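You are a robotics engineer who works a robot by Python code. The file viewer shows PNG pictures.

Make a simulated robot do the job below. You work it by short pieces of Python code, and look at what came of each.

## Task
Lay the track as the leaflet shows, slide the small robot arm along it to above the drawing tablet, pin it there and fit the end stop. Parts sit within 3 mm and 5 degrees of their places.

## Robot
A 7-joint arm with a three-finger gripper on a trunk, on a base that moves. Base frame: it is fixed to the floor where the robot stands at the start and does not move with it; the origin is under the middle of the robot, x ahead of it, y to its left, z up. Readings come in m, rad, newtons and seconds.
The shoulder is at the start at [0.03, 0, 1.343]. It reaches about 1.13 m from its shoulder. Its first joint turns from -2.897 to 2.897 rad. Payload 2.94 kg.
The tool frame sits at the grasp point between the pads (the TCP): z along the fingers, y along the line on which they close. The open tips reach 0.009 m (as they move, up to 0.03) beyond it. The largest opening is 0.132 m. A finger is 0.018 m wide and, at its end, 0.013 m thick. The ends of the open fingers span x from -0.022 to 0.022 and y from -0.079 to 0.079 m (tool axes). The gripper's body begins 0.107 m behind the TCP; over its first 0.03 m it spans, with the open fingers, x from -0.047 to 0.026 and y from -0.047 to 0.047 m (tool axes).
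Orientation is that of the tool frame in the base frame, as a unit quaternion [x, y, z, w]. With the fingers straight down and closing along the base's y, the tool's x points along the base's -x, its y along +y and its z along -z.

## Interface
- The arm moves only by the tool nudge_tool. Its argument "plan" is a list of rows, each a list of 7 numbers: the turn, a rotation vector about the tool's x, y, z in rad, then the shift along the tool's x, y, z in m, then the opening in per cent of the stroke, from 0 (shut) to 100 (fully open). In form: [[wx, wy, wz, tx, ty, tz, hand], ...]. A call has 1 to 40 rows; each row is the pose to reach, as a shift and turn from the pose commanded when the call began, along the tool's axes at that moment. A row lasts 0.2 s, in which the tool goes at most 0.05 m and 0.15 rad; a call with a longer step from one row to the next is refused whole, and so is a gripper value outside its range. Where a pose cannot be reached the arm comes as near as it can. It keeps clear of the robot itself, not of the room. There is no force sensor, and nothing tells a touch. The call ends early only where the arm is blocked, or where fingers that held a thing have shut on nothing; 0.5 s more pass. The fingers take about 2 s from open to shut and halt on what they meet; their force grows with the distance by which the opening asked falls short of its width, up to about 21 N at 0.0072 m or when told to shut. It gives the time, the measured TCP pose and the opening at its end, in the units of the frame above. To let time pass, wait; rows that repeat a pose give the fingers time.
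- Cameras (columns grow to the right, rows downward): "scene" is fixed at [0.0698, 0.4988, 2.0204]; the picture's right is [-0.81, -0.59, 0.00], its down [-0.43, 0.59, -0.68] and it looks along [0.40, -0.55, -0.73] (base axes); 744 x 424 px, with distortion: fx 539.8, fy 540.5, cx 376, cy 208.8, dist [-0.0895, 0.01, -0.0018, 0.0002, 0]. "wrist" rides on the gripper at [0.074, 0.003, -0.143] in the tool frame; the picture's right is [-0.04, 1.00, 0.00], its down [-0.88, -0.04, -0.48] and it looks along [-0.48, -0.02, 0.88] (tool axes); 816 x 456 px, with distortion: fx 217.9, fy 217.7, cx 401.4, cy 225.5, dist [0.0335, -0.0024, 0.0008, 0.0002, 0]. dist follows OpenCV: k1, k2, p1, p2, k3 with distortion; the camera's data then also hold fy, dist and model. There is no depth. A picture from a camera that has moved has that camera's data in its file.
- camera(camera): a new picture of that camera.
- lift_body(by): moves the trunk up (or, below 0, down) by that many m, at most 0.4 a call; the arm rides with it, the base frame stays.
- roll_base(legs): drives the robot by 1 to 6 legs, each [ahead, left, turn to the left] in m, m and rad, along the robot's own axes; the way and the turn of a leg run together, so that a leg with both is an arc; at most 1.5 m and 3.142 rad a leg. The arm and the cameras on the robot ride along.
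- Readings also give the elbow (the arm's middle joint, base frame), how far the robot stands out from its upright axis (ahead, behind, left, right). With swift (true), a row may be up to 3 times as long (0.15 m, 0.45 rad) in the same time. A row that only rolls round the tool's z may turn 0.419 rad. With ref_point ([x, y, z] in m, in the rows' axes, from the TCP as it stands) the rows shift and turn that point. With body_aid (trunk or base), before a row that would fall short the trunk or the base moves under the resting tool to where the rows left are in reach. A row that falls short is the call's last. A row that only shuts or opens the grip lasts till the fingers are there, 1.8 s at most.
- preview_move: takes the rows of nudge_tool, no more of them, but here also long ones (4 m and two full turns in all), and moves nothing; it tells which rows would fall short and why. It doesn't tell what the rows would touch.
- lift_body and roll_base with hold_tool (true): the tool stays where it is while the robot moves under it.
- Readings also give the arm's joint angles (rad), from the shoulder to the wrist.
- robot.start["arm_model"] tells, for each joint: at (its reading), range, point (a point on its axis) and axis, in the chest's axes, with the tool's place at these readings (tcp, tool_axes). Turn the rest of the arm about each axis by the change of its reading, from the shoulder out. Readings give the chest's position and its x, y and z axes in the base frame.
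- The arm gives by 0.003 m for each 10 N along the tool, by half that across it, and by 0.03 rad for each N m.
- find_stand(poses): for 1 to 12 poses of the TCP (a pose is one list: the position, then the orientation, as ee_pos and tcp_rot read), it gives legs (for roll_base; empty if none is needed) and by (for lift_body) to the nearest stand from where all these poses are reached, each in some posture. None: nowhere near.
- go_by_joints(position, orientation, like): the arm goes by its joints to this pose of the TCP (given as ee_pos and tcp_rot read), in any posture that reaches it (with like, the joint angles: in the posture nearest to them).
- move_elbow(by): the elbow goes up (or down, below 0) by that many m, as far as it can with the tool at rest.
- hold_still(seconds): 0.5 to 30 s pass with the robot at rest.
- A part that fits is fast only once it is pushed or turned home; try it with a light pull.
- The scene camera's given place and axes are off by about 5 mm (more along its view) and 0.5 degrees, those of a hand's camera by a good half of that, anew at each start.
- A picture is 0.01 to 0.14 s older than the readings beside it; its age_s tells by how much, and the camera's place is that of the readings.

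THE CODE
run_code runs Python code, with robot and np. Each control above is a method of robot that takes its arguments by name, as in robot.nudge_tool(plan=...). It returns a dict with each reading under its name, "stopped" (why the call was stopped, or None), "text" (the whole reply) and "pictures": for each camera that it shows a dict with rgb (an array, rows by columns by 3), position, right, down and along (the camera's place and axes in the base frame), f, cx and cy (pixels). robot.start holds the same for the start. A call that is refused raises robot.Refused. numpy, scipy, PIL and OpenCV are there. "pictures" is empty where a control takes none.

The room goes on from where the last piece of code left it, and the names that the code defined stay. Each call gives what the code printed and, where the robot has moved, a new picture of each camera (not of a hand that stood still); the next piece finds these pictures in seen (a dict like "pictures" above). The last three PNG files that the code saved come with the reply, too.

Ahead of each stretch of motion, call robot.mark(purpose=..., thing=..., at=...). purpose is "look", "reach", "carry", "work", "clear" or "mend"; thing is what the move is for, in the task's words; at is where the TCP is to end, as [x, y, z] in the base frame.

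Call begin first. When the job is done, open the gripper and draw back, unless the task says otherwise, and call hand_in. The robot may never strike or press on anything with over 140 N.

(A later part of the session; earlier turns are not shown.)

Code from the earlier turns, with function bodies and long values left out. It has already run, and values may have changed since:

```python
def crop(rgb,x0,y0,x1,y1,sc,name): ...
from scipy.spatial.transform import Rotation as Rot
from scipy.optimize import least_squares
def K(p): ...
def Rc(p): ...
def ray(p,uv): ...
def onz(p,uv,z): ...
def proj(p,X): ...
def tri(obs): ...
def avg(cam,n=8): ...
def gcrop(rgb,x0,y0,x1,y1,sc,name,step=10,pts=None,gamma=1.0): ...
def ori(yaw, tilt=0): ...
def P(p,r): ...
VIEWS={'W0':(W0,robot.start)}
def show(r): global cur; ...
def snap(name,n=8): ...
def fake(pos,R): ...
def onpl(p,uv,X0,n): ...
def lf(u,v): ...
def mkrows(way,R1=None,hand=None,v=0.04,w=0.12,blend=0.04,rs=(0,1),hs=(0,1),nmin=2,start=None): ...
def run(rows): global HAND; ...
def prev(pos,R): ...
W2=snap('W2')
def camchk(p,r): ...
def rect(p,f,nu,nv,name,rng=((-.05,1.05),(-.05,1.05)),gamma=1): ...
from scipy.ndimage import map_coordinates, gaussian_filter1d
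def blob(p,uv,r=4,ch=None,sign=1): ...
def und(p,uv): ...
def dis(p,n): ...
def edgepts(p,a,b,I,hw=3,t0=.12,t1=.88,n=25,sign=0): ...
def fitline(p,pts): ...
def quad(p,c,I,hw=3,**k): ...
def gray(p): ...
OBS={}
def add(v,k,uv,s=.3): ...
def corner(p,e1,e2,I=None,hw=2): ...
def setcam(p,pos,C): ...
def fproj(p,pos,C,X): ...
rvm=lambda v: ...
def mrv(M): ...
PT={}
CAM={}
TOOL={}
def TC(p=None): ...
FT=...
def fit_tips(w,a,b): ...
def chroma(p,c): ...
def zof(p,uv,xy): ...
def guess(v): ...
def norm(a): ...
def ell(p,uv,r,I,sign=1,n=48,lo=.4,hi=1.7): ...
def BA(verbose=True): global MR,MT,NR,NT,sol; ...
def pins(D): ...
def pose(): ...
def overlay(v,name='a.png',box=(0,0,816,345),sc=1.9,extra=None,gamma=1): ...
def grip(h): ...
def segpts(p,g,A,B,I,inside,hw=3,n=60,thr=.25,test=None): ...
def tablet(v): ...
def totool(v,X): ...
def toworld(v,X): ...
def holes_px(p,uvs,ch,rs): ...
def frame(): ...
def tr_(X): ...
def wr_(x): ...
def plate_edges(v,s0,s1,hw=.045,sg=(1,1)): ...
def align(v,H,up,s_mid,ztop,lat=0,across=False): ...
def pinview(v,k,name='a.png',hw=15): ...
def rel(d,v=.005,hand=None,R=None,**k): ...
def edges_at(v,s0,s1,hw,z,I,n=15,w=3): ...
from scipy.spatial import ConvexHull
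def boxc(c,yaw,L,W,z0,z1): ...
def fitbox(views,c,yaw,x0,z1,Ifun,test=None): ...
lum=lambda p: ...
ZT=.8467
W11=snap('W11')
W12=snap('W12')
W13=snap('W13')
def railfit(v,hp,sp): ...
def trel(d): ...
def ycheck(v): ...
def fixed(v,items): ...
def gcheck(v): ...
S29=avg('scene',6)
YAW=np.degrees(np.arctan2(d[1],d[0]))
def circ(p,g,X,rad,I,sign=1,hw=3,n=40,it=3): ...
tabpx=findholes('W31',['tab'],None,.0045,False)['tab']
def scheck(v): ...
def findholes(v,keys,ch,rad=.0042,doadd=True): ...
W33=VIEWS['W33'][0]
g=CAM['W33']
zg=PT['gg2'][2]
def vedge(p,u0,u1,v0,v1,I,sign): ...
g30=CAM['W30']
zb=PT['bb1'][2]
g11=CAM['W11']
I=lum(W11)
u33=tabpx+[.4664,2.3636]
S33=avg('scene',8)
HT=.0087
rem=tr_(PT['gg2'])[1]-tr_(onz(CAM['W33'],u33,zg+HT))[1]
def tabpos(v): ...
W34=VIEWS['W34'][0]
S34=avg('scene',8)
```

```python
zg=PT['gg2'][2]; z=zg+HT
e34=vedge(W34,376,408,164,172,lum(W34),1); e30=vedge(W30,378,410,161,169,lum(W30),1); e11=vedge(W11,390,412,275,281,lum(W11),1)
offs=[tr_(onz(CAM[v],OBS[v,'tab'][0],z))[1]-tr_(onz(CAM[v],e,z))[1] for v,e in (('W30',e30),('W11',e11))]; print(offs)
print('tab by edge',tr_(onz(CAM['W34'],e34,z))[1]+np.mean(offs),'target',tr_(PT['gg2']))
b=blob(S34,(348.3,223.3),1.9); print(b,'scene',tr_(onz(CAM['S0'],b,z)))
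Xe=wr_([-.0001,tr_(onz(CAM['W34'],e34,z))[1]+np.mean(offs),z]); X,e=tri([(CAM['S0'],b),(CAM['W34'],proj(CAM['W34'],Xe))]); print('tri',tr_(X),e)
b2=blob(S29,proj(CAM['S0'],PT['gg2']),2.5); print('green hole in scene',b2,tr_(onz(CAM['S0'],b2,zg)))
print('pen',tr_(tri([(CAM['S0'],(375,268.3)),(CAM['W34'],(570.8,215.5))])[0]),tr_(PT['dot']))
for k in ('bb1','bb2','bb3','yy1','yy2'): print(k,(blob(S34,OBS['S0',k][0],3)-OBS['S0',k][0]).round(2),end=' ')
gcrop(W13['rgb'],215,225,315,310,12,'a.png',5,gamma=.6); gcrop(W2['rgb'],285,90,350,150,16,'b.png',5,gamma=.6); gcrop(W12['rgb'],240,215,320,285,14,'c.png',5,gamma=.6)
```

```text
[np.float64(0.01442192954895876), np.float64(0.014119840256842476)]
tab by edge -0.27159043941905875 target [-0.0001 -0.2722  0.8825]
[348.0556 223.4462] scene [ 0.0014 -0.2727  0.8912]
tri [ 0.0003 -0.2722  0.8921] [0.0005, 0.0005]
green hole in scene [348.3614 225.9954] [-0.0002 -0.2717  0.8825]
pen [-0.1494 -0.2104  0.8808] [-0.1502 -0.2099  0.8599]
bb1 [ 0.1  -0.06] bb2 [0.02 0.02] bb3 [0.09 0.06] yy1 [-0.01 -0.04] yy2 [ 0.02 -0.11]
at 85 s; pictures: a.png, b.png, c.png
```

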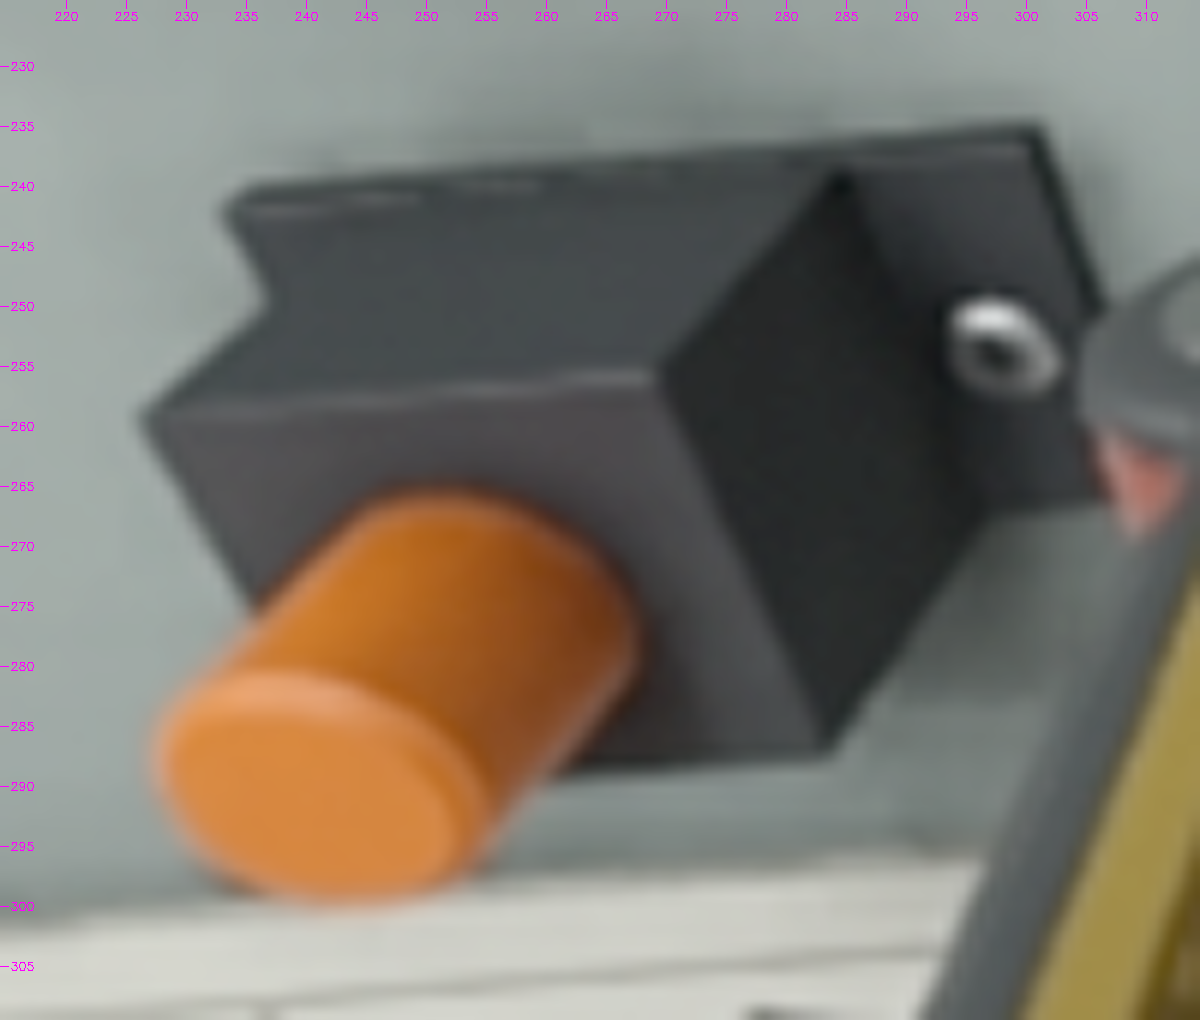

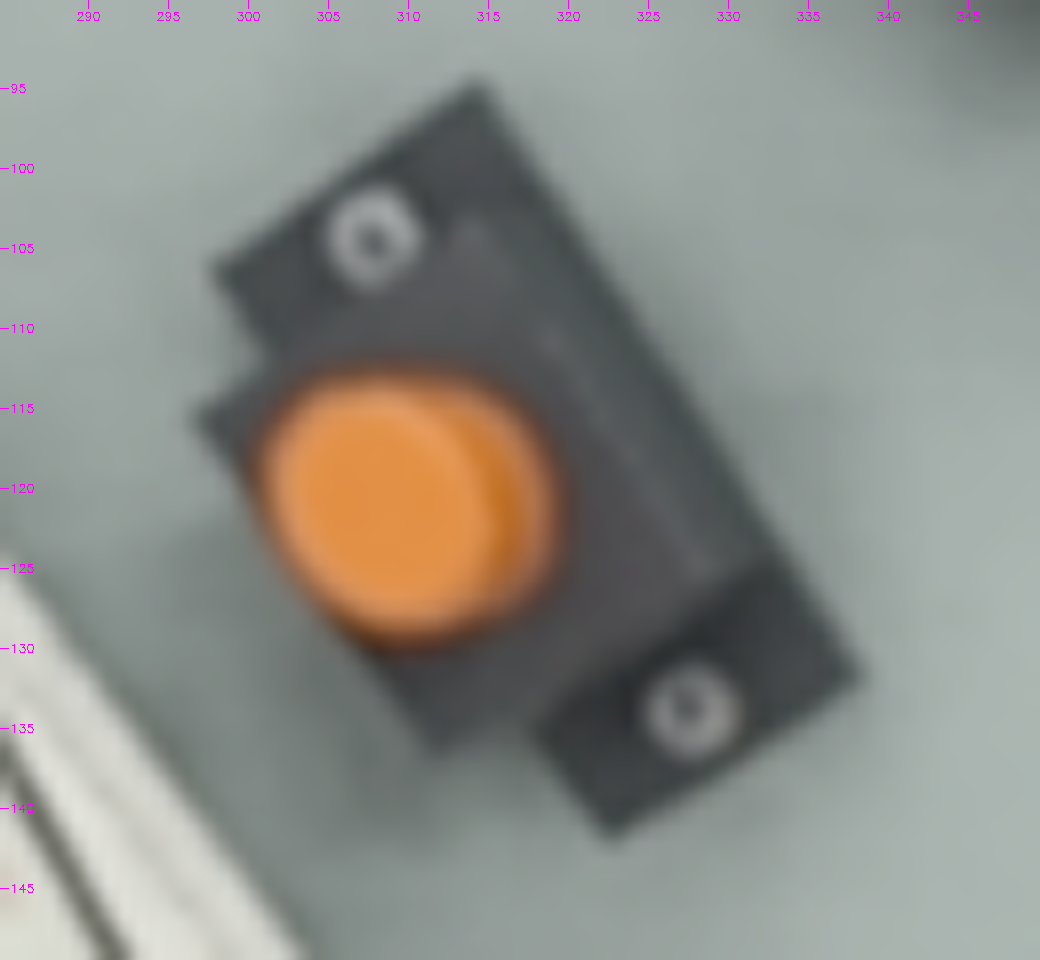

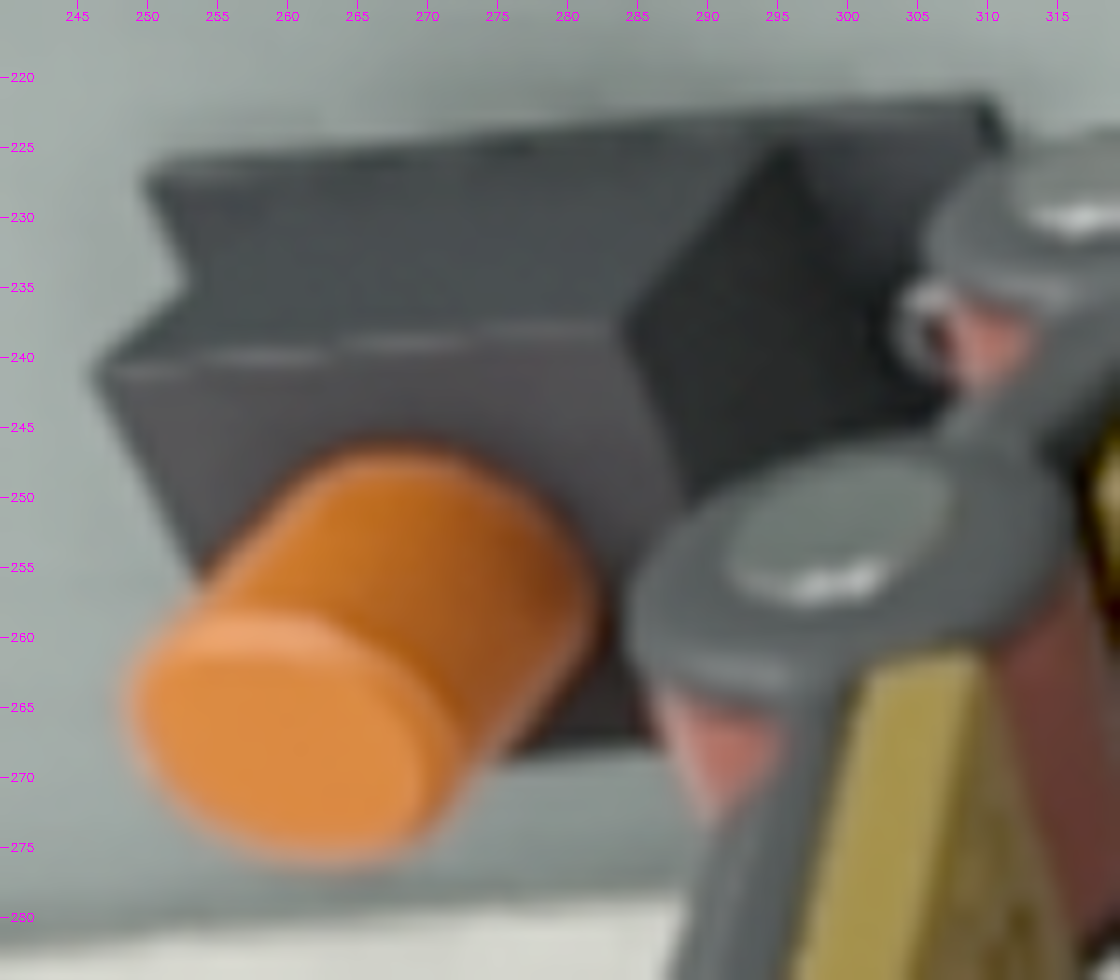

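```python
def cylpts(x,ch=.0015,n=48):
    a=np.linspace(0,2*np.pi,n,endpoint=False); C=np.c_[np.cos(a),np.sin(a),0*a]; cx,cy,rr,z0,z1=x[:5]
    return np.vstack([np.array([cx,cy,z])+C*q for z,q in ((z0,rr-ch),(z0+ch,rr),(z1-ch,rr),(z1,rr-ch))])
def hull(g,X):
    U=proj(g,X); return U[ConvexHull(U).vertices]
def silpts(p,U,I,hw=3,step=1.5,test=None):
    U=np.vstack([U,U[:1]]); sl=np.r_[0,np.cumsum(np.linalg.norm(np.diff(U,axis=0),axis=1))]; t=np.arange(0,sl[-1],step); Q=np.c_[np.interp(t,sl,U[:,0]),np.interp(t,sl,U[:,1])]
    T=np.roll(Q,-1,0)-np.roll(Q,1,0); N=np.c_[T[:,1],-T[:,0]]; N/=np.linalg.norm(N,axis=1,keepdims=True); N*=np.sign((N*(Q-Q.mean(0))).sum(1))[:,None]; ss=np.arange(-hw,hw+.01,.1); E=[];G=[]
    for u,nr in zip(Q,N):
        if u[1]>327: continue
        Y=u+ss[:,None]*nr; gr=-gaussian_filter1d(map_coordinates(I,[Y[:,1],Y[:,0]],order=1,mode='nearest'),5,order=1,mode='nearest'); k=gr.argmax(); w=np.clip(gr-.6*gr[k],0,None)*(np.abs(ss-ss[k])<1.5)+1e-12
        if 3<k<len(ss)-4: E.append(u+nr*(w*ss).sum()/w.sum()); G.append(gr[k])
    G=np.array(G); return np.array(E)[G>.4*np.median(G)]
def sdist(g,X,E):
    eq=ConvexHull(proj(g,X)).equations; return (E@eq[:,:2].T+eq[:,2]).max(1)
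def fitcyl(views,x):
    for it in range(3):
        E={v:silpts(VIEWS[v][0],hull(CAM[v],cylpts(x)),chroma(VIEWS[v][0],'y'),4 if it==0 else 2.5) for v in views}
        s=least_squares(lambda x:np.concatenate([sdist(CAM[v],cylpts(x),E[v]) for v in views]),x,x_scale=.001,loss='cauchy',f_scale=.4,diff_step=1e-5); x=s.x
    return x,np.median(np.abs(s.fun))
top=tri([(CAM['W13'],(240.5,292)),(CAM['W2'],(308,121.5)),(CAM['W12'],(260,268.5))]); print(top,(PT['h1']+PT['h2'])/2)
PIN,e=fitcyl(['W1','W2','W12','W13','W23'],np.array([*top[0][:2],.01,top[0][2]-.022,top[0][2]])); print(PIN,e)
print('holder corner',tri([(CAM['W13'],(269.3,256)),(CAM['W12'],(284,237.8)),(CAM['W23'],(438.7,308))]))
print('z shift',PT['dot'][2]-.8587)
# leaflet with the calibrated cameras
zt=ZT+PT['dot'][2]-.8587
bl=onz(CAM['S0'],(370,192.5),zt); br=onz(CAM['S0'],(450.5,125),zt); e=(br-bl)/np.linalg.norm(br-bl); tl=onpl(CAM['S0'],(328.7,101.5),bl,e); tr=onpl(CAM['S0'],(420,42),br,e); print(bl,br,tl,tr)
```

```text
(array([ 0.686 , -0.6175,  0.9005]), [0.0001, 0.0001, 0.0001]) [ 0.6857 -0.6175  0.8531]
[ 0.6858 -0.6176  0.01    0.8805  0.9005] 0.11417610637897724
holder corner (array([ 0.67  , -0.5991,  0.8793]), [0.0002, 0.0002, 0.0])
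z shift 0.0012353984626386483
[ 0.7587 -0.4036  0.8479] [ 0.7319 -0.8264  0.8479] [ 0.9079 -0.4131  1.1121] [ 0.882  -0.8359  1.1088]
at 85 s; pictures: none, as the robot has not moved
```

```python
p0,Ra=pose(); back=p0-Ra.apply([0,0,.05])
robot.mark(purpose='clear',thing='small robot arm',at=[float(a) for a in back])
d=Ra.inv().apply(trel([0,-.0004,.0007]))
r=run([[0,0,0,*map(float,d),40.],[0,0,0,*map(float,d),61.]])
X=scheck('W35'); W35=VIEWS['W35'][0]; z=PT['gg2'][2]+HT
u=proj(CAM['W35'],wr_([0,-.286,z])); e35=vedge(W35,376,408,u[1]-4,u[1]+4,lum(W35),1); sTab=tr_(onz(CAM['W35'],e35,z))[1]+np.mean(offs); print('tab by edge',sTab,tr_(PT['gg2']))
RP=ori(YAW,-6); GP=np.array([-.0065,0,.0215]); tg=np.array([PIN[0],PIN[1],.8925])-RP.apply(GP); print(tg)
if abs(sTab-tr_(PT['gg2'])[1])<.0009:
    p0,Ra=pose()
    rows=mkrows([p0-Ra.apply([0,0,.065]),(tg[0],tg[1],.96),tg],RP,hand=30,blend=[.03,.02],rs=(.15,.8),hs=(.2,.85),v=.035)
    print(robot.preview_move(plan=rows)['text'])
    robot.mark(purpose='reach',thing='pin',at=[float(a) for a in tg])
    r=run(rows); W36=snap('W36')
    gcrop(W36['rgb'],340,150,460,270,9,'a.png',5,gamma=.6,pts=proj(guess('W36'),[PT['h1'],PT['h2'],[PIN[0],PIN[1],PIN[4]]]))
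    S36=avg('scene',8); gcrop(S36['rgb'],305,195,410,290,12,'b.png',5,gamma=.6)
```

```text
t 86.5 stopped None pos [0.7104, -0.2071, 0.8952] ypr [ 86.35 -30.02   0.14] w 0.0807 q [0.276, 0.604, 0.881, 1.304, 0.894, 0.681, -2.581]
T0 30 60 [550.5  88.3] [551.3  88.7] 0.17
T1 60 40 [813.4  67.2] [815.9  67.8] 0.14
T2 40 25 [564.9 244.3] [564.9 245.2] 0.11
T3 25 30 [467.3 247.6] [467.5 247.6] 1.52
dot [560.4 198.4] [560.9 199. ]
gg3 [387.5  93.9] [387.5  94.2] 8.8 True

cost 138.0 mount [-0.0002  0.0032 -0.0023 -0.0047  0.0021 -0.0017] sd [0.0002 0.0003 0.0004 0.0008 0.0008 0.0008]
W35 5 rms 0.16 max T2 0.32 [ 0.0004 -0.0005  0.0003 -0.0006 -0.0003 -0.0007]
tool [ 0.0004 -0.241   0.8955] [ 0.0007  0.0023 -0.0009] tab px [1.4867 5.9173] tab [-0.0003 -0.2726  0.8913] [ 0.0005 -0.2742  0.8878] 0.004461438449124619
tab by edge -0.2727561107609807 [-0.0001 -0.2722  0.8826]
[ 0.6853 -0.6263  0.9132]
every row is in reach
t 91.0 stopped None pos [0.6871, -0.6257, 0.9161] ypr [86.59 -6.    0.02] w 0.0396 q [0.744, 0.798, 0.632, 1.056, 0.124, 0.719, -2.347]
at 91 s; pictures: scene, wrist, a.png, b.png
```

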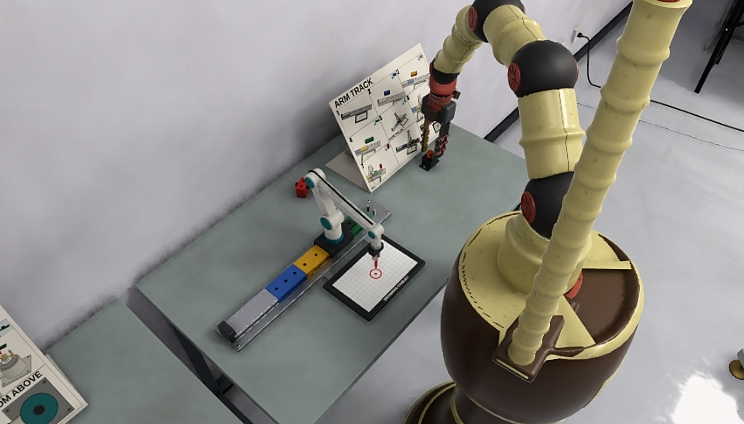

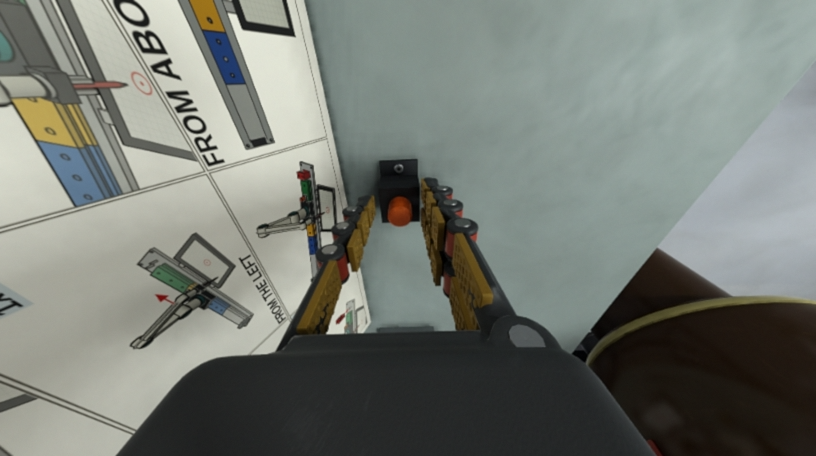

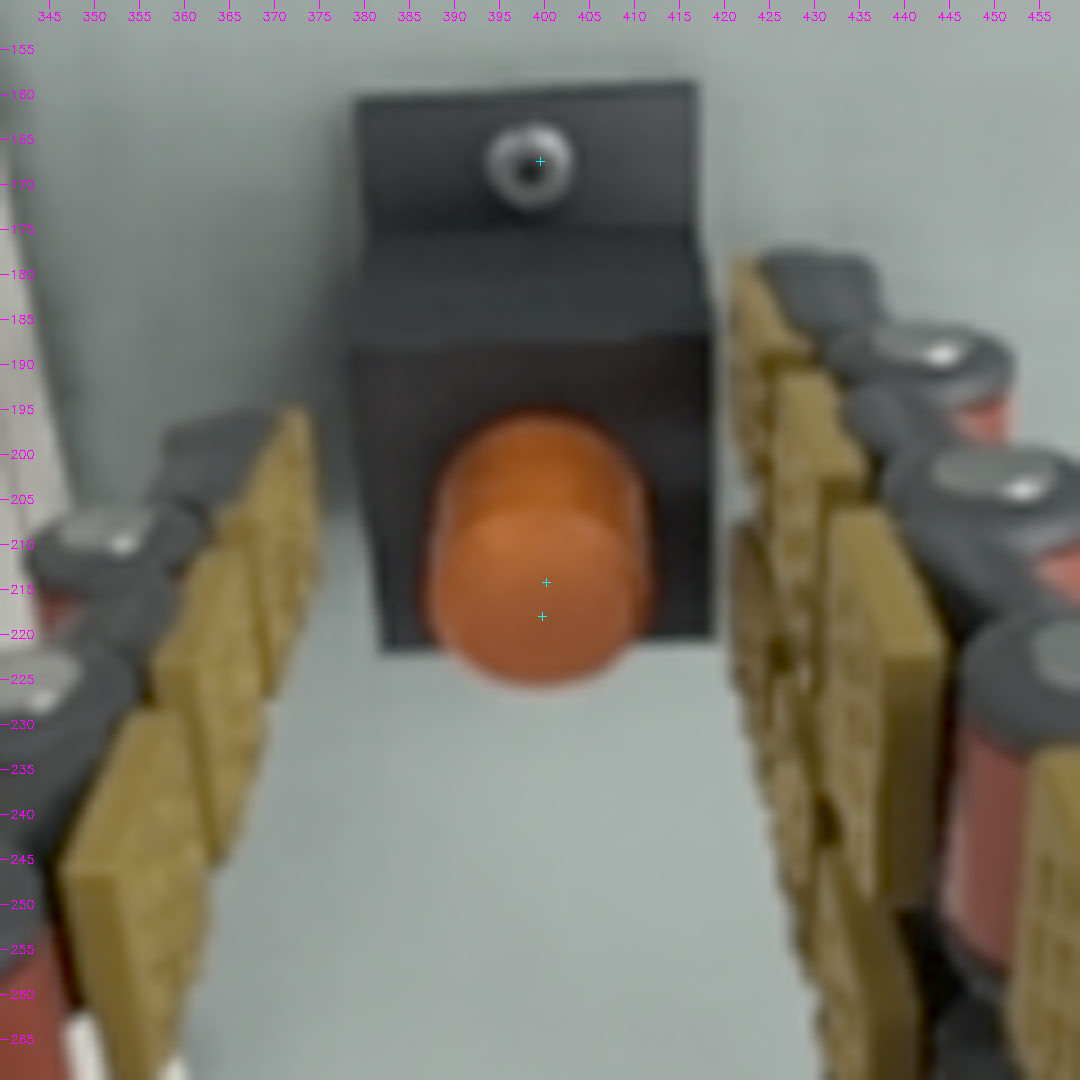

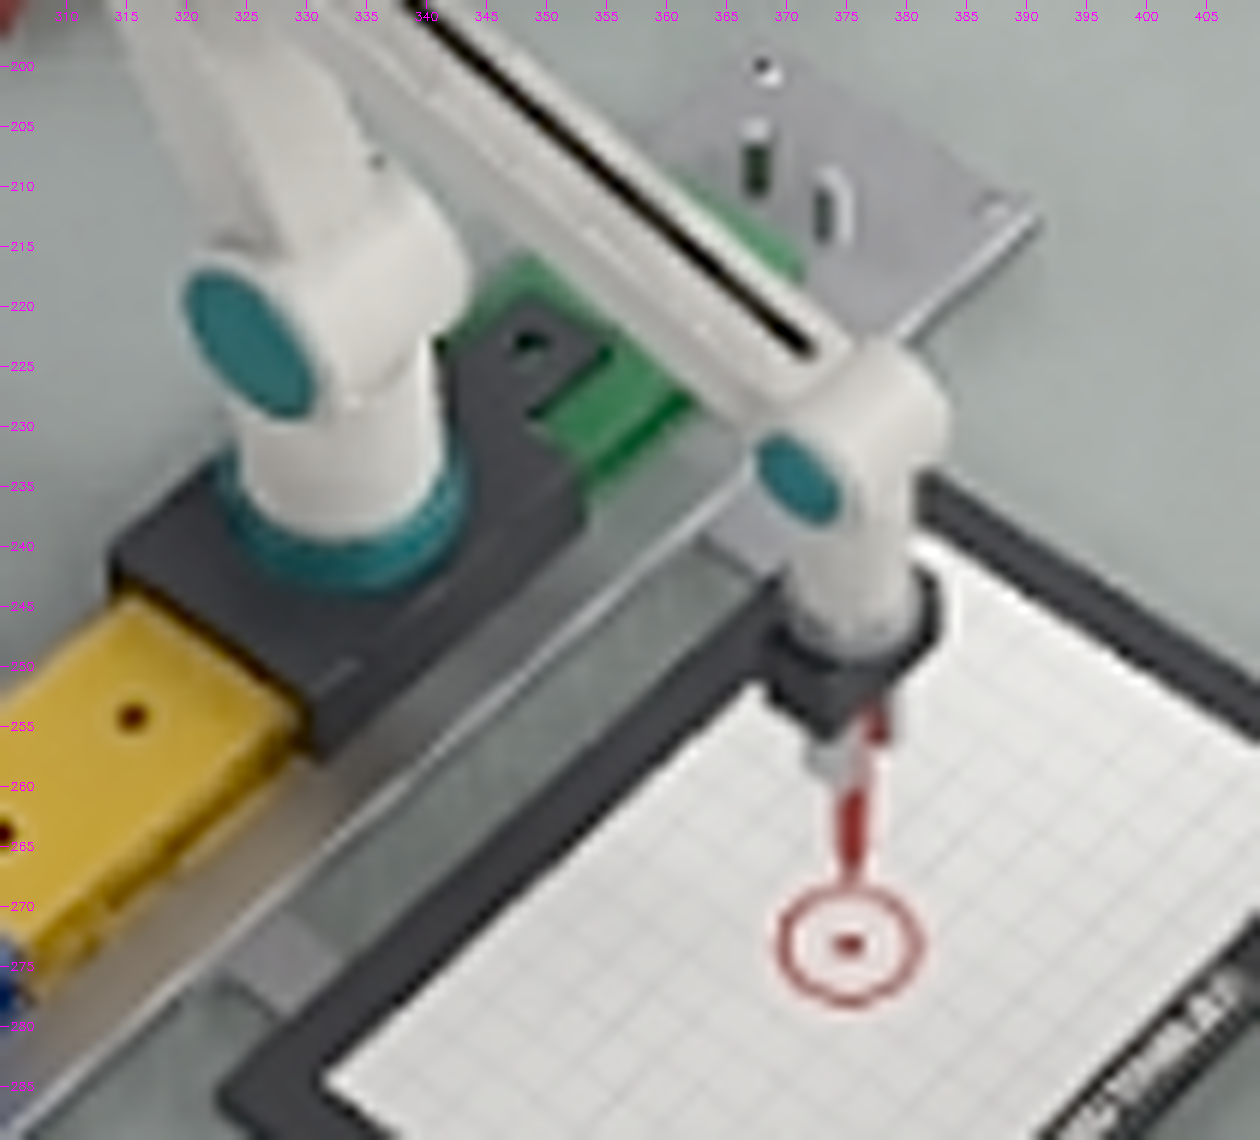

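```python
add('W36','h1',(398.3,168),.4)
for v,u in (('W13',(240.5,292)),('W2',(308,121.5)),('W12',(260,268.5))): add(v,'ptop',u,.4)
for v,u in (('W13',(226.5,259)),('W12',(246.3,241.3)),('W36',(418.7,186.5))): add(v,'hc',u,.6)
def headfit(p,g,c0,axis=None,zs=.002,mask=None):
    """head centre (3D, in g's frame) from its outline"""
    B=cylpts([0,0,.01,-.0102,.0102]); 
    if axis is not None: B=Rot.align_vectors([axis],[[0,0,1]])[0].apply(B)
    c=np.array(c0,float)
    for it in range(3):
        E=silpts(p,hull(g,B+c),chroma(p,'r'),4 if it==0 else 2.5)
        if mask is not None: E=E[mask(E)]
        s=least_squares(lambda x:np.r_[sdist(g,B+x,E),(x[2]-c0[2])/zs*.3],c,x_scale=.001,loss='soft_l1',f_scale=.4); c=s.x
    return c,np.median(np.abs(s.fun))
g=guess('W36'); c,e=headfit(W36,g,[PIN[0],PIN[1],.8903]); print(c,e); add('W36','ptop',proj(g,c+[0,0,.0102]),.3)
BA(False); print(PT['ptop'],TOOL['W36'][0])
FT[.0396]=([(373.7,194.6),(375.6,212.5)],[(421.2,178),(420.8,199),(421,208.3),(421,225)])
for w,(a,b) in FT.items(): print(w,fit_tips(w,a,b))
print('pin axis in tool',totool('W36',[PT['ptop'],PT['ptop']-[0,0,.008],PT['ptop']-[0,0,.0205]]))
def lf(u,v): return (tl*(1-u)+tr*u)*(1-v)+(bl*(1-u)+br*u)*v
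rect(CAM['W36'],lf,1300,1100,'a.png',((.3,1.02),(.3,1.02)));
```

```text
[ 0.6862 -0.6169  0.8881] 0.12191217524765463
cost 140.9 mount [-0.0002  0.0032 -0.0023 -0.0047  0.0022 -0.0016] sd [0.0002 0.0003 0.0004 0.0008 0.0008 0.0008]
W36 3 rms 0.24 max h1 0.39 [-0.     -0.0002 -0.0004  0.0004  0.0007 -0.0012]
[ 0.6861 -0.6177  0.9001] [ 0.6871 -0.6259  0.9157]
0.132 (array([ 0.0074,  0.0006, -0.    ,  0.0088]), np.float64(0.350209902141728))
0.1078 (array([0.0173, 0.0008, 0.    , 0.0086]), np.float64(0.31440588901503475))
0.0911 (array([0.0226, 0.0008, 0.0001, 0.0086]), np.float64(0.45458840708752746))
0.0396 (array([0.0281, 0.0009, 0.0005, 0.0086]), np.float64(1.1336885218744897))
pin axis in tool [[-0.0064  0.0015  0.0164]
 [-0.0056  0.0015  0.0243]
 [-0.0043  0.0015  0.0367]]
at 91 s; pictures: a.png
```

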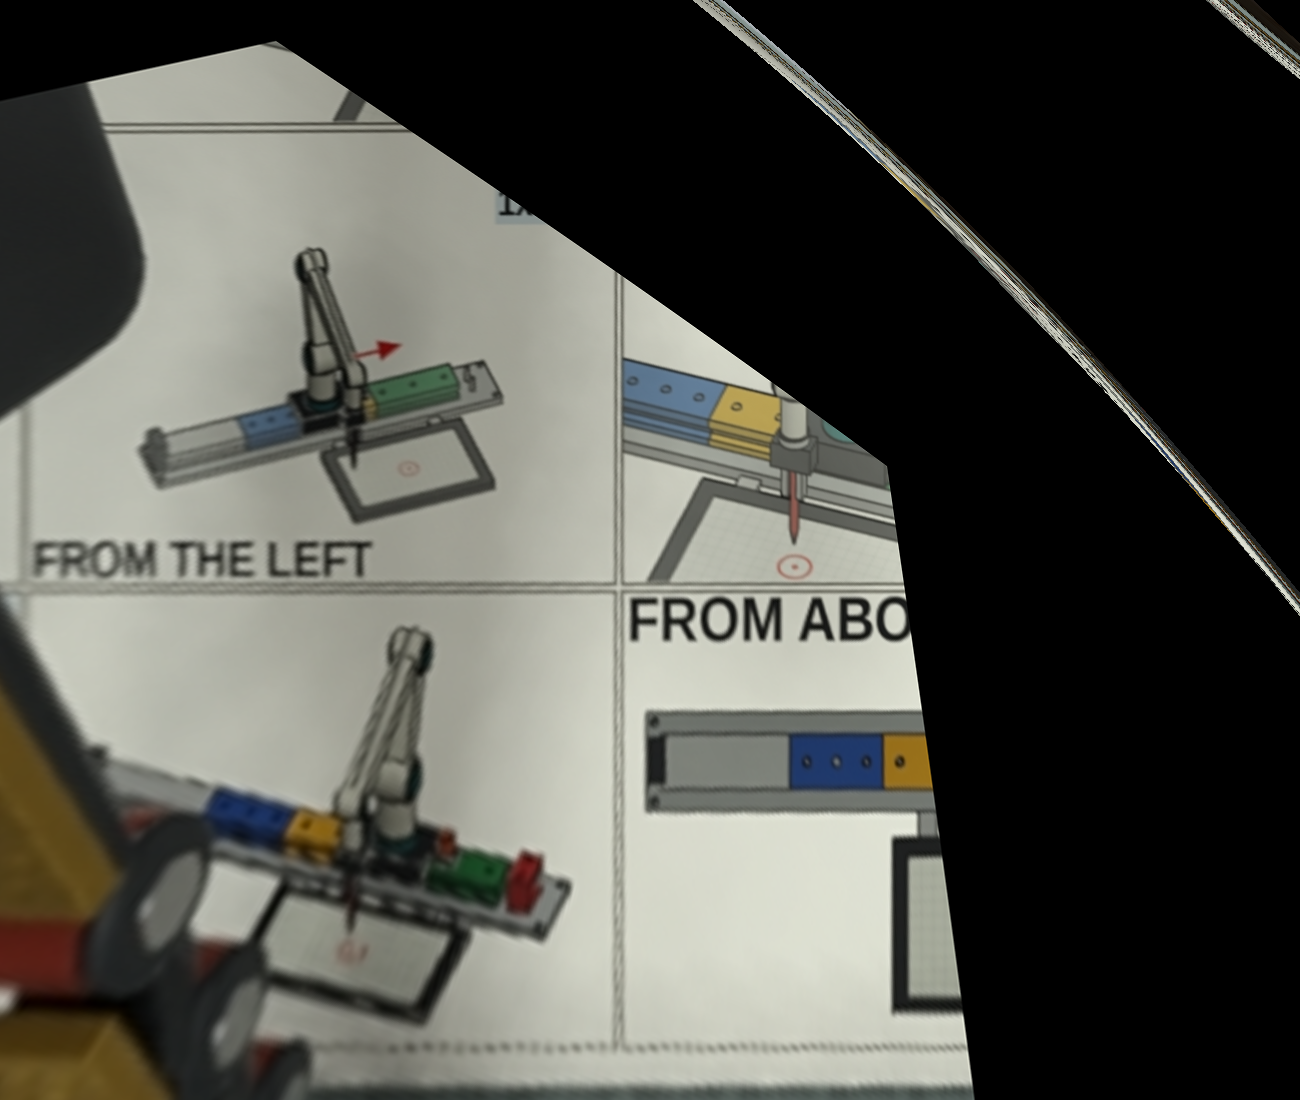

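```python
d=pose()[1].inv().apply([0,0,-.0035])+[0,.0014,0]
r=run([[0,0,0,*map(float,d),24.],[0,0,0,*map(float,d),9.3]])
W37=snap('W37'); g=guess('W37'); b=blob(W37,proj(g,PT['h1']),2.2); print(b,proj(g,PT['h1']),blob(W36,(398.3,168),2.2))
add('W37','h1',b+(OBS['W36','h1'][0]-blob(W36,(398.3,168),2.2)),.4); BA(False)
print('pin axis in tool (if not moved)',totool('W37',[PT['ptop'],PT['ptop']-[0,0,.0102]]))
c,e=headfit(W37,CAM['W37'],PT['ptop']-[0,0,.0102],zs=.0001); print(c,e,totool('W37',c))
gcrop(W37['rgb'],350,155,450,255,11,'a.png',5,gamma=.6)
```

```text
t 91.9 stopped None pos [0.6846, -0.6259, 0.9123] ypr [86.59 -6.    0.02] w 0.0346 q [0.745, 0.805, 0.634, 1.054, 0.124, 0.714, -2.349]
[396.2112 171.1088] [395.7716 169.3999] [398.3889 168.6836]
cost 142.3 mount [-0.0001  0.0033 -0.0023 -0.0047  0.0022 -0.0016] sd [0.0002 0.0003 0.0004 0.0008 0.0008 0.0008]
W37 1 rms 0.31 max h1 0.31 [ 0.     -0.0005  0.      0.0004  0.0008 -0.0004]
pin axis in tool (if not moved) [[-0.0076 -0.0008  0.0129]
 [-0.0065 -0.0008  0.0231]]
[ 0.6853 -0.6171  0.89  ] 0.12395202984254183 [-0.0069 -0.0001  0.0232]
at 92 s; pictures: scene, wrist, a.png
```

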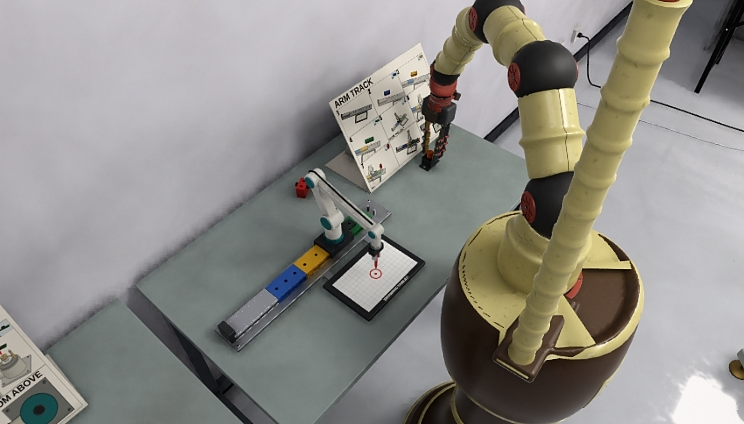

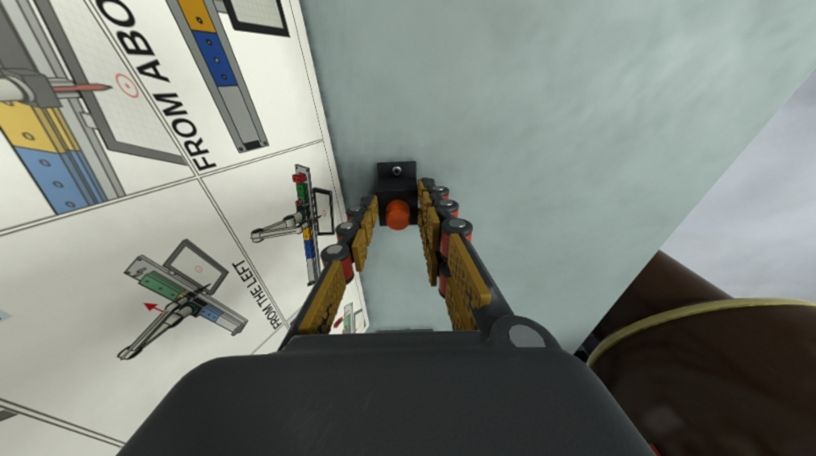

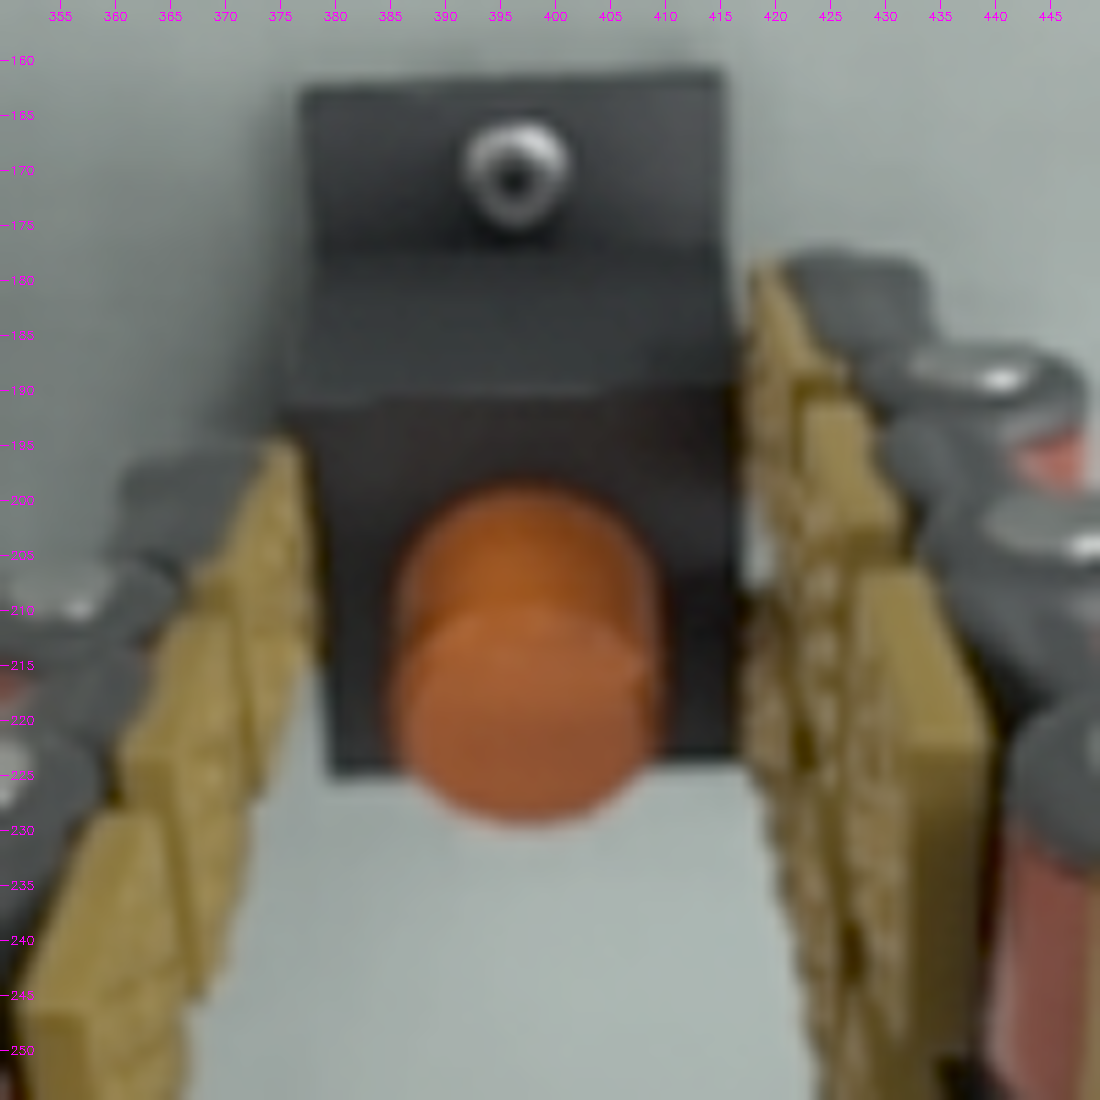

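```python
r=run([[0,0,0,-.001,0,0,9.3]]*3)
W38=snap('W38'); g=guess('W38'); b=blob(W38,proj(g,PT['h1'])+[0,1],2.2); print(b,proj(g,PT['h1']))
add('W38','h1',b+(OBS['W36','h1'][0]-blob(W36,(398.3,168),2.2)),.4); BA(False)
print('pin axis in tool (if not moved)',totool('W38',[PT['ptop'],PT['ptop']-[0,0,.0102]]))
c,e=headfit(W38,CAM['W38'],PT['ptop']-[0,0,.0102],zs=.0001); print(c,e,totool('W38',c))
gcrop(W38['rgb'],350,155,450,255,11,'a.png',5,gamma=.6)
```

```text
t 92.6 stopped None pos [0.6845, -0.6258, 0.9123] ypr [86.59 -5.68  0.01] w 0.0346 q [0.744, 0.799, 0.635, 1.059, 0.12, 0.709, -2.346]
[396.1347 171.1253] [395.4965 170.9733]
cost 144.1 mount [-0.0002  0.0032 -0.0023 -0.0047  0.0021 -0.0016] sd [0.0002 0.0003 0.0004 0.0008 0.0008 0.0008]
W38 1 rms 0.08 max h1 0.08 [-0.     -0.0005 -0.0005 -0.0005 -0.0013 -0.0005]
pin axis in tool (if not moved) [[-0.0075 -0.0009  0.0123]
 [-0.0065 -0.0009  0.0225]]
[ 0.6851 -0.6174  0.89  ] 0.18667155848872596 [-0.0067 -0.0001  0.0226]
at 93 s; pictures: scene, wrist, a.png
```

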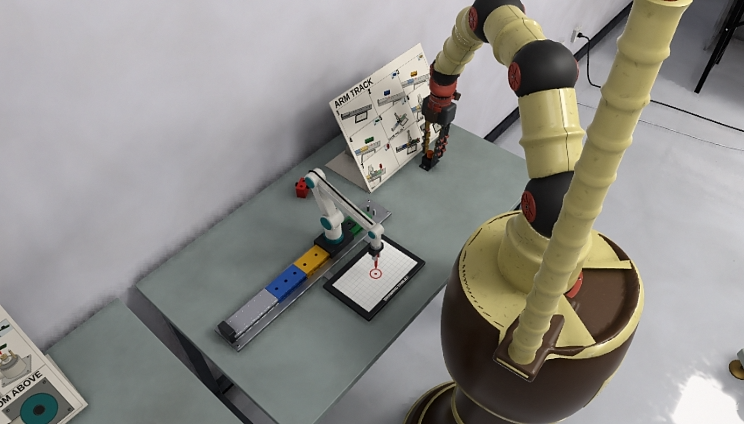

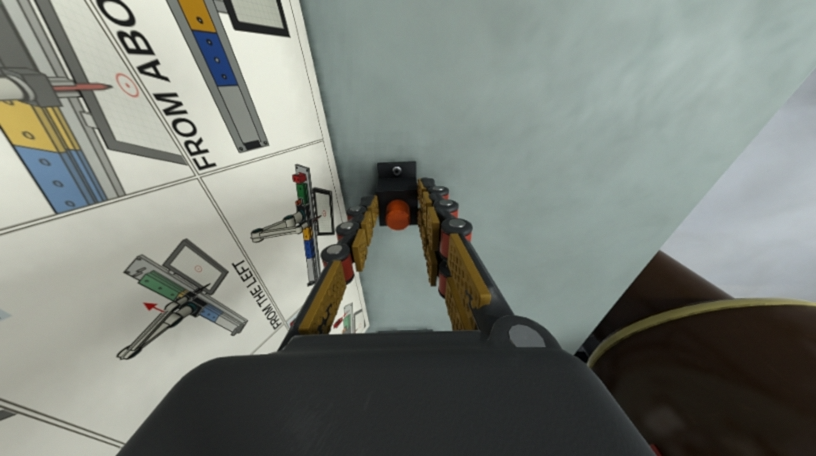

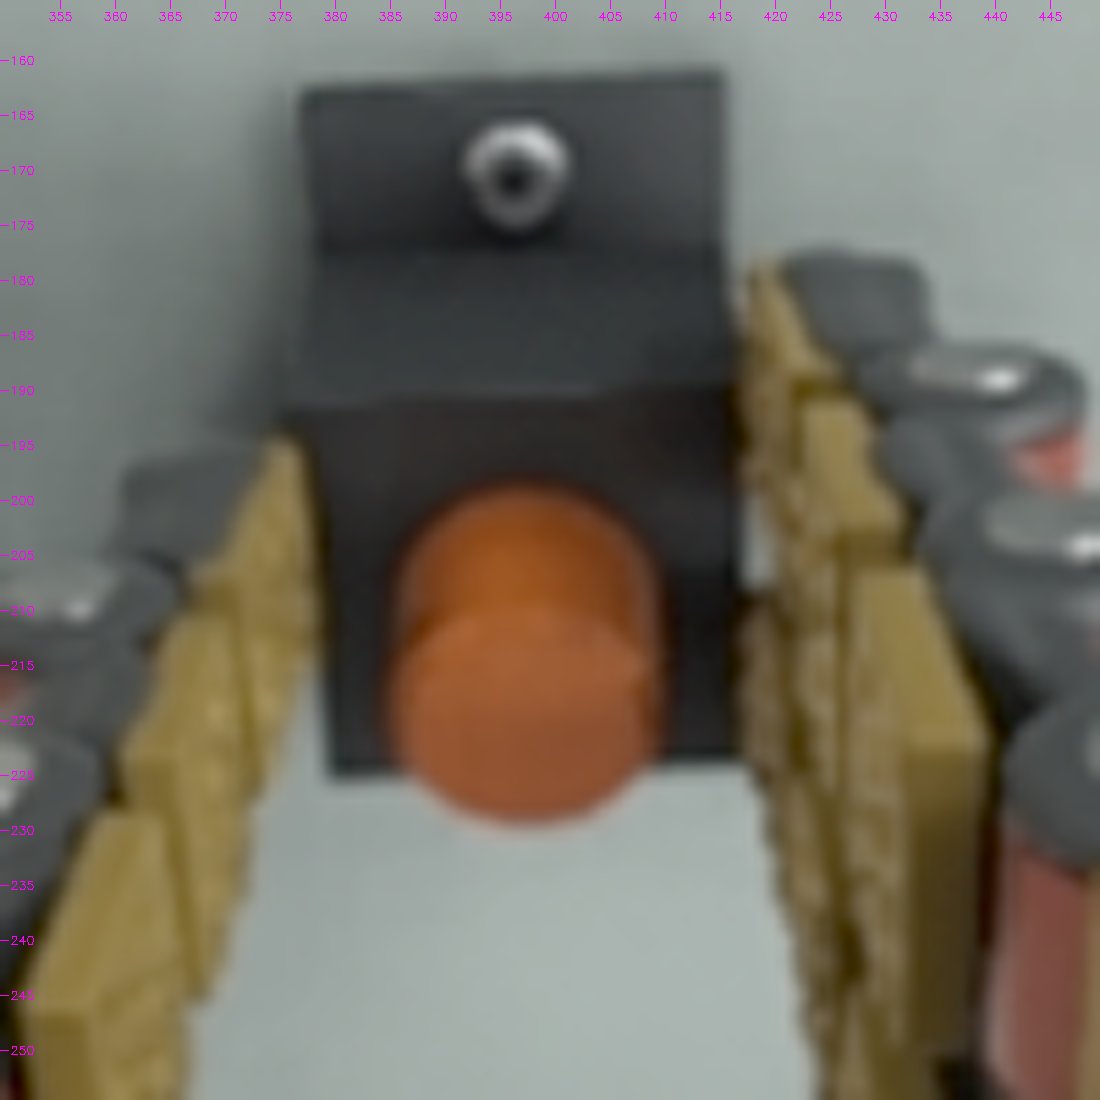

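```python
p0,Ra=pose()
robot.mark(purpose='mend',thing='pin',at=[float(a) for a in p0+[0,0,.003]])
r=run(grip(28.5))
d=Ra.inv().apply([0,0,.0028])
r=run([[0,0,0,*map(float,d),28.5]])
def pincheck(v):
    W=snap(v); g=guess(v); b=blob(W,proj(g,PT['h1'])+[0,.7],2.2); print(b,proj(g,PT['h1']))
    add(v,'h1',b+(OBS['W36','h1'][0]-blob(W36,(398.3,168),2.2)),.4); BA(False)
    print('pin axis in tool (if not moved)',totool(v,[PT['ptop'],PT['ptop']-[0,0,.0102]]))
    c,e=headfit(W,CAM[v],PT['ptop']-[0,0,.0102],zs=.0001); print(c,e,totool(v,c))
    gcrop(W['rgb'],350,155,450,255,11,'a.png',5,gamma=.6); return totool(v,c)
c=pincheck('W39')
```

```text
t 93.6 stopped None pos [0.6844, -0.6249, 0.9119] ypr [86.59 -5.75  0.09] w 0.0373 q [0.742, 0.801, 0.635, 1.058, 0.122, 0.712, -2.344]
t 94.0 stopped None pos [0.6851, -0.6241, 0.9147] ypr [86.59 -5.75  0.09] w 0.0373 q [0.742, 0.796, 0.635, 1.061, 0.122, 0.712, -2.344]
[396.2592 167.5507] [396.6906 165.3954]
cost 146.3 mount [-0.0001  0.0033 -0.0023 -0.0047  0.0022 -0.0016] sd [0.0002 0.0003 0.0004 0.0008 0.0008 0.0008]
W39 1 rms 0.19 max h1 0.19 [-0.      0.0003  0.0002  0.0009  0.0002 -0.001 ]
pin axis in tool (if not moved) [[-0.0048 -0.0005  0.0152]
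 [-0.0038 -0.0005  0.0253]]
[ 0.6855 -0.6174  0.89  ] 0.1288081661006686 [-0.0039 -0.      0.0254]
at 94 s; pictures: scene, wrist, a.png
```

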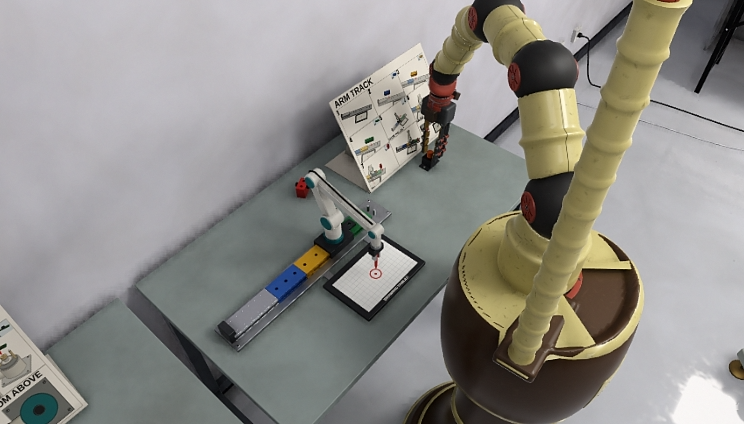

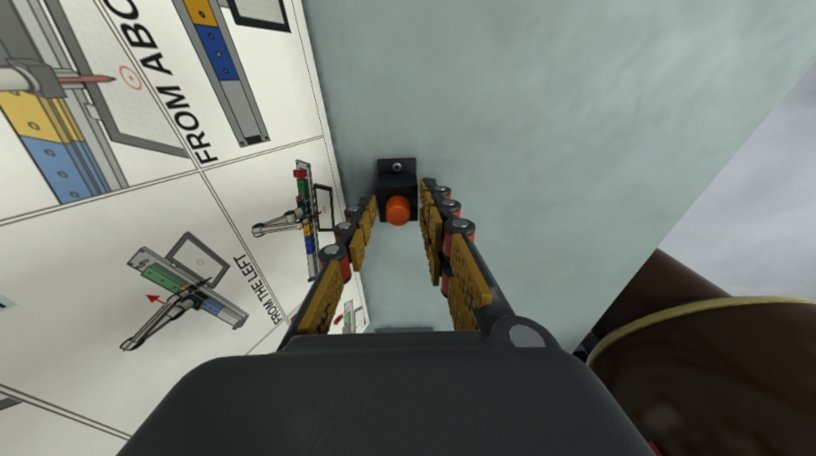

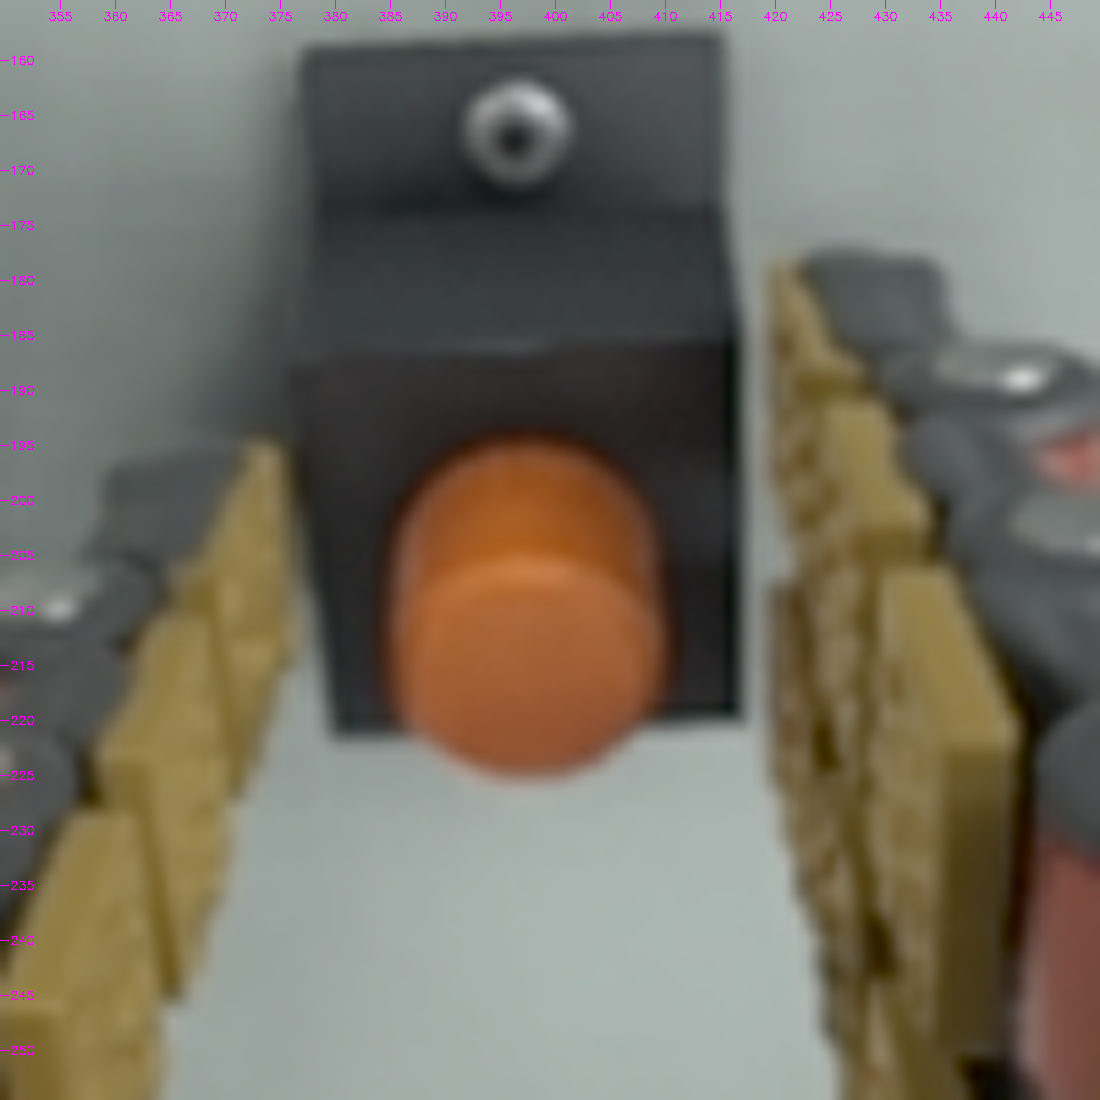

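```python
robot.mark(purpose='reach',thing='pin',at=[float(a) for a in pose()[0]+trel([0,-.0022,0])])
d=pose()[1].inv().apply(trel([0,-.0022,.0002]))
r=run([[0,0,0,*map(float,d),28.5],[0,0,0,*map(float,d),9.3]])
c40=pincheck('W40')
```

```text
t 95.7 stopped None pos [0.6842, -0.6268, 0.9142] ypr [86.6  -5.6  -0.08] w 0.0201 q [0.745, 0.794, 0.637, 1.061, 0.12, 0.707, -2.347]
[395.5221 171.0099] [395.4274 170.4957]
cost 146.7 mount [-0.0001  0.0033 -0.0023 -0.0047  0.0021 -0.0016] sd [0.0002 0.0003 0.0004 0.0008 0.0008 0.0008]
W40 1 rms 0.08 max h1 0.08 [-0.0003 -0.0001  0.0002 -0.      0.0003 -0.0006]
pin axis in tool (if not moved) [[-0.008  -0.0015  0.015 ]
 [-0.007  -0.0014  0.0251]]
[ 0.6846 -0.6177  0.8899] 0.3349546085477755 [-0.0067 -0.0001  0.0253]
at 96 s; pictures: scene, wrist, a.png
```

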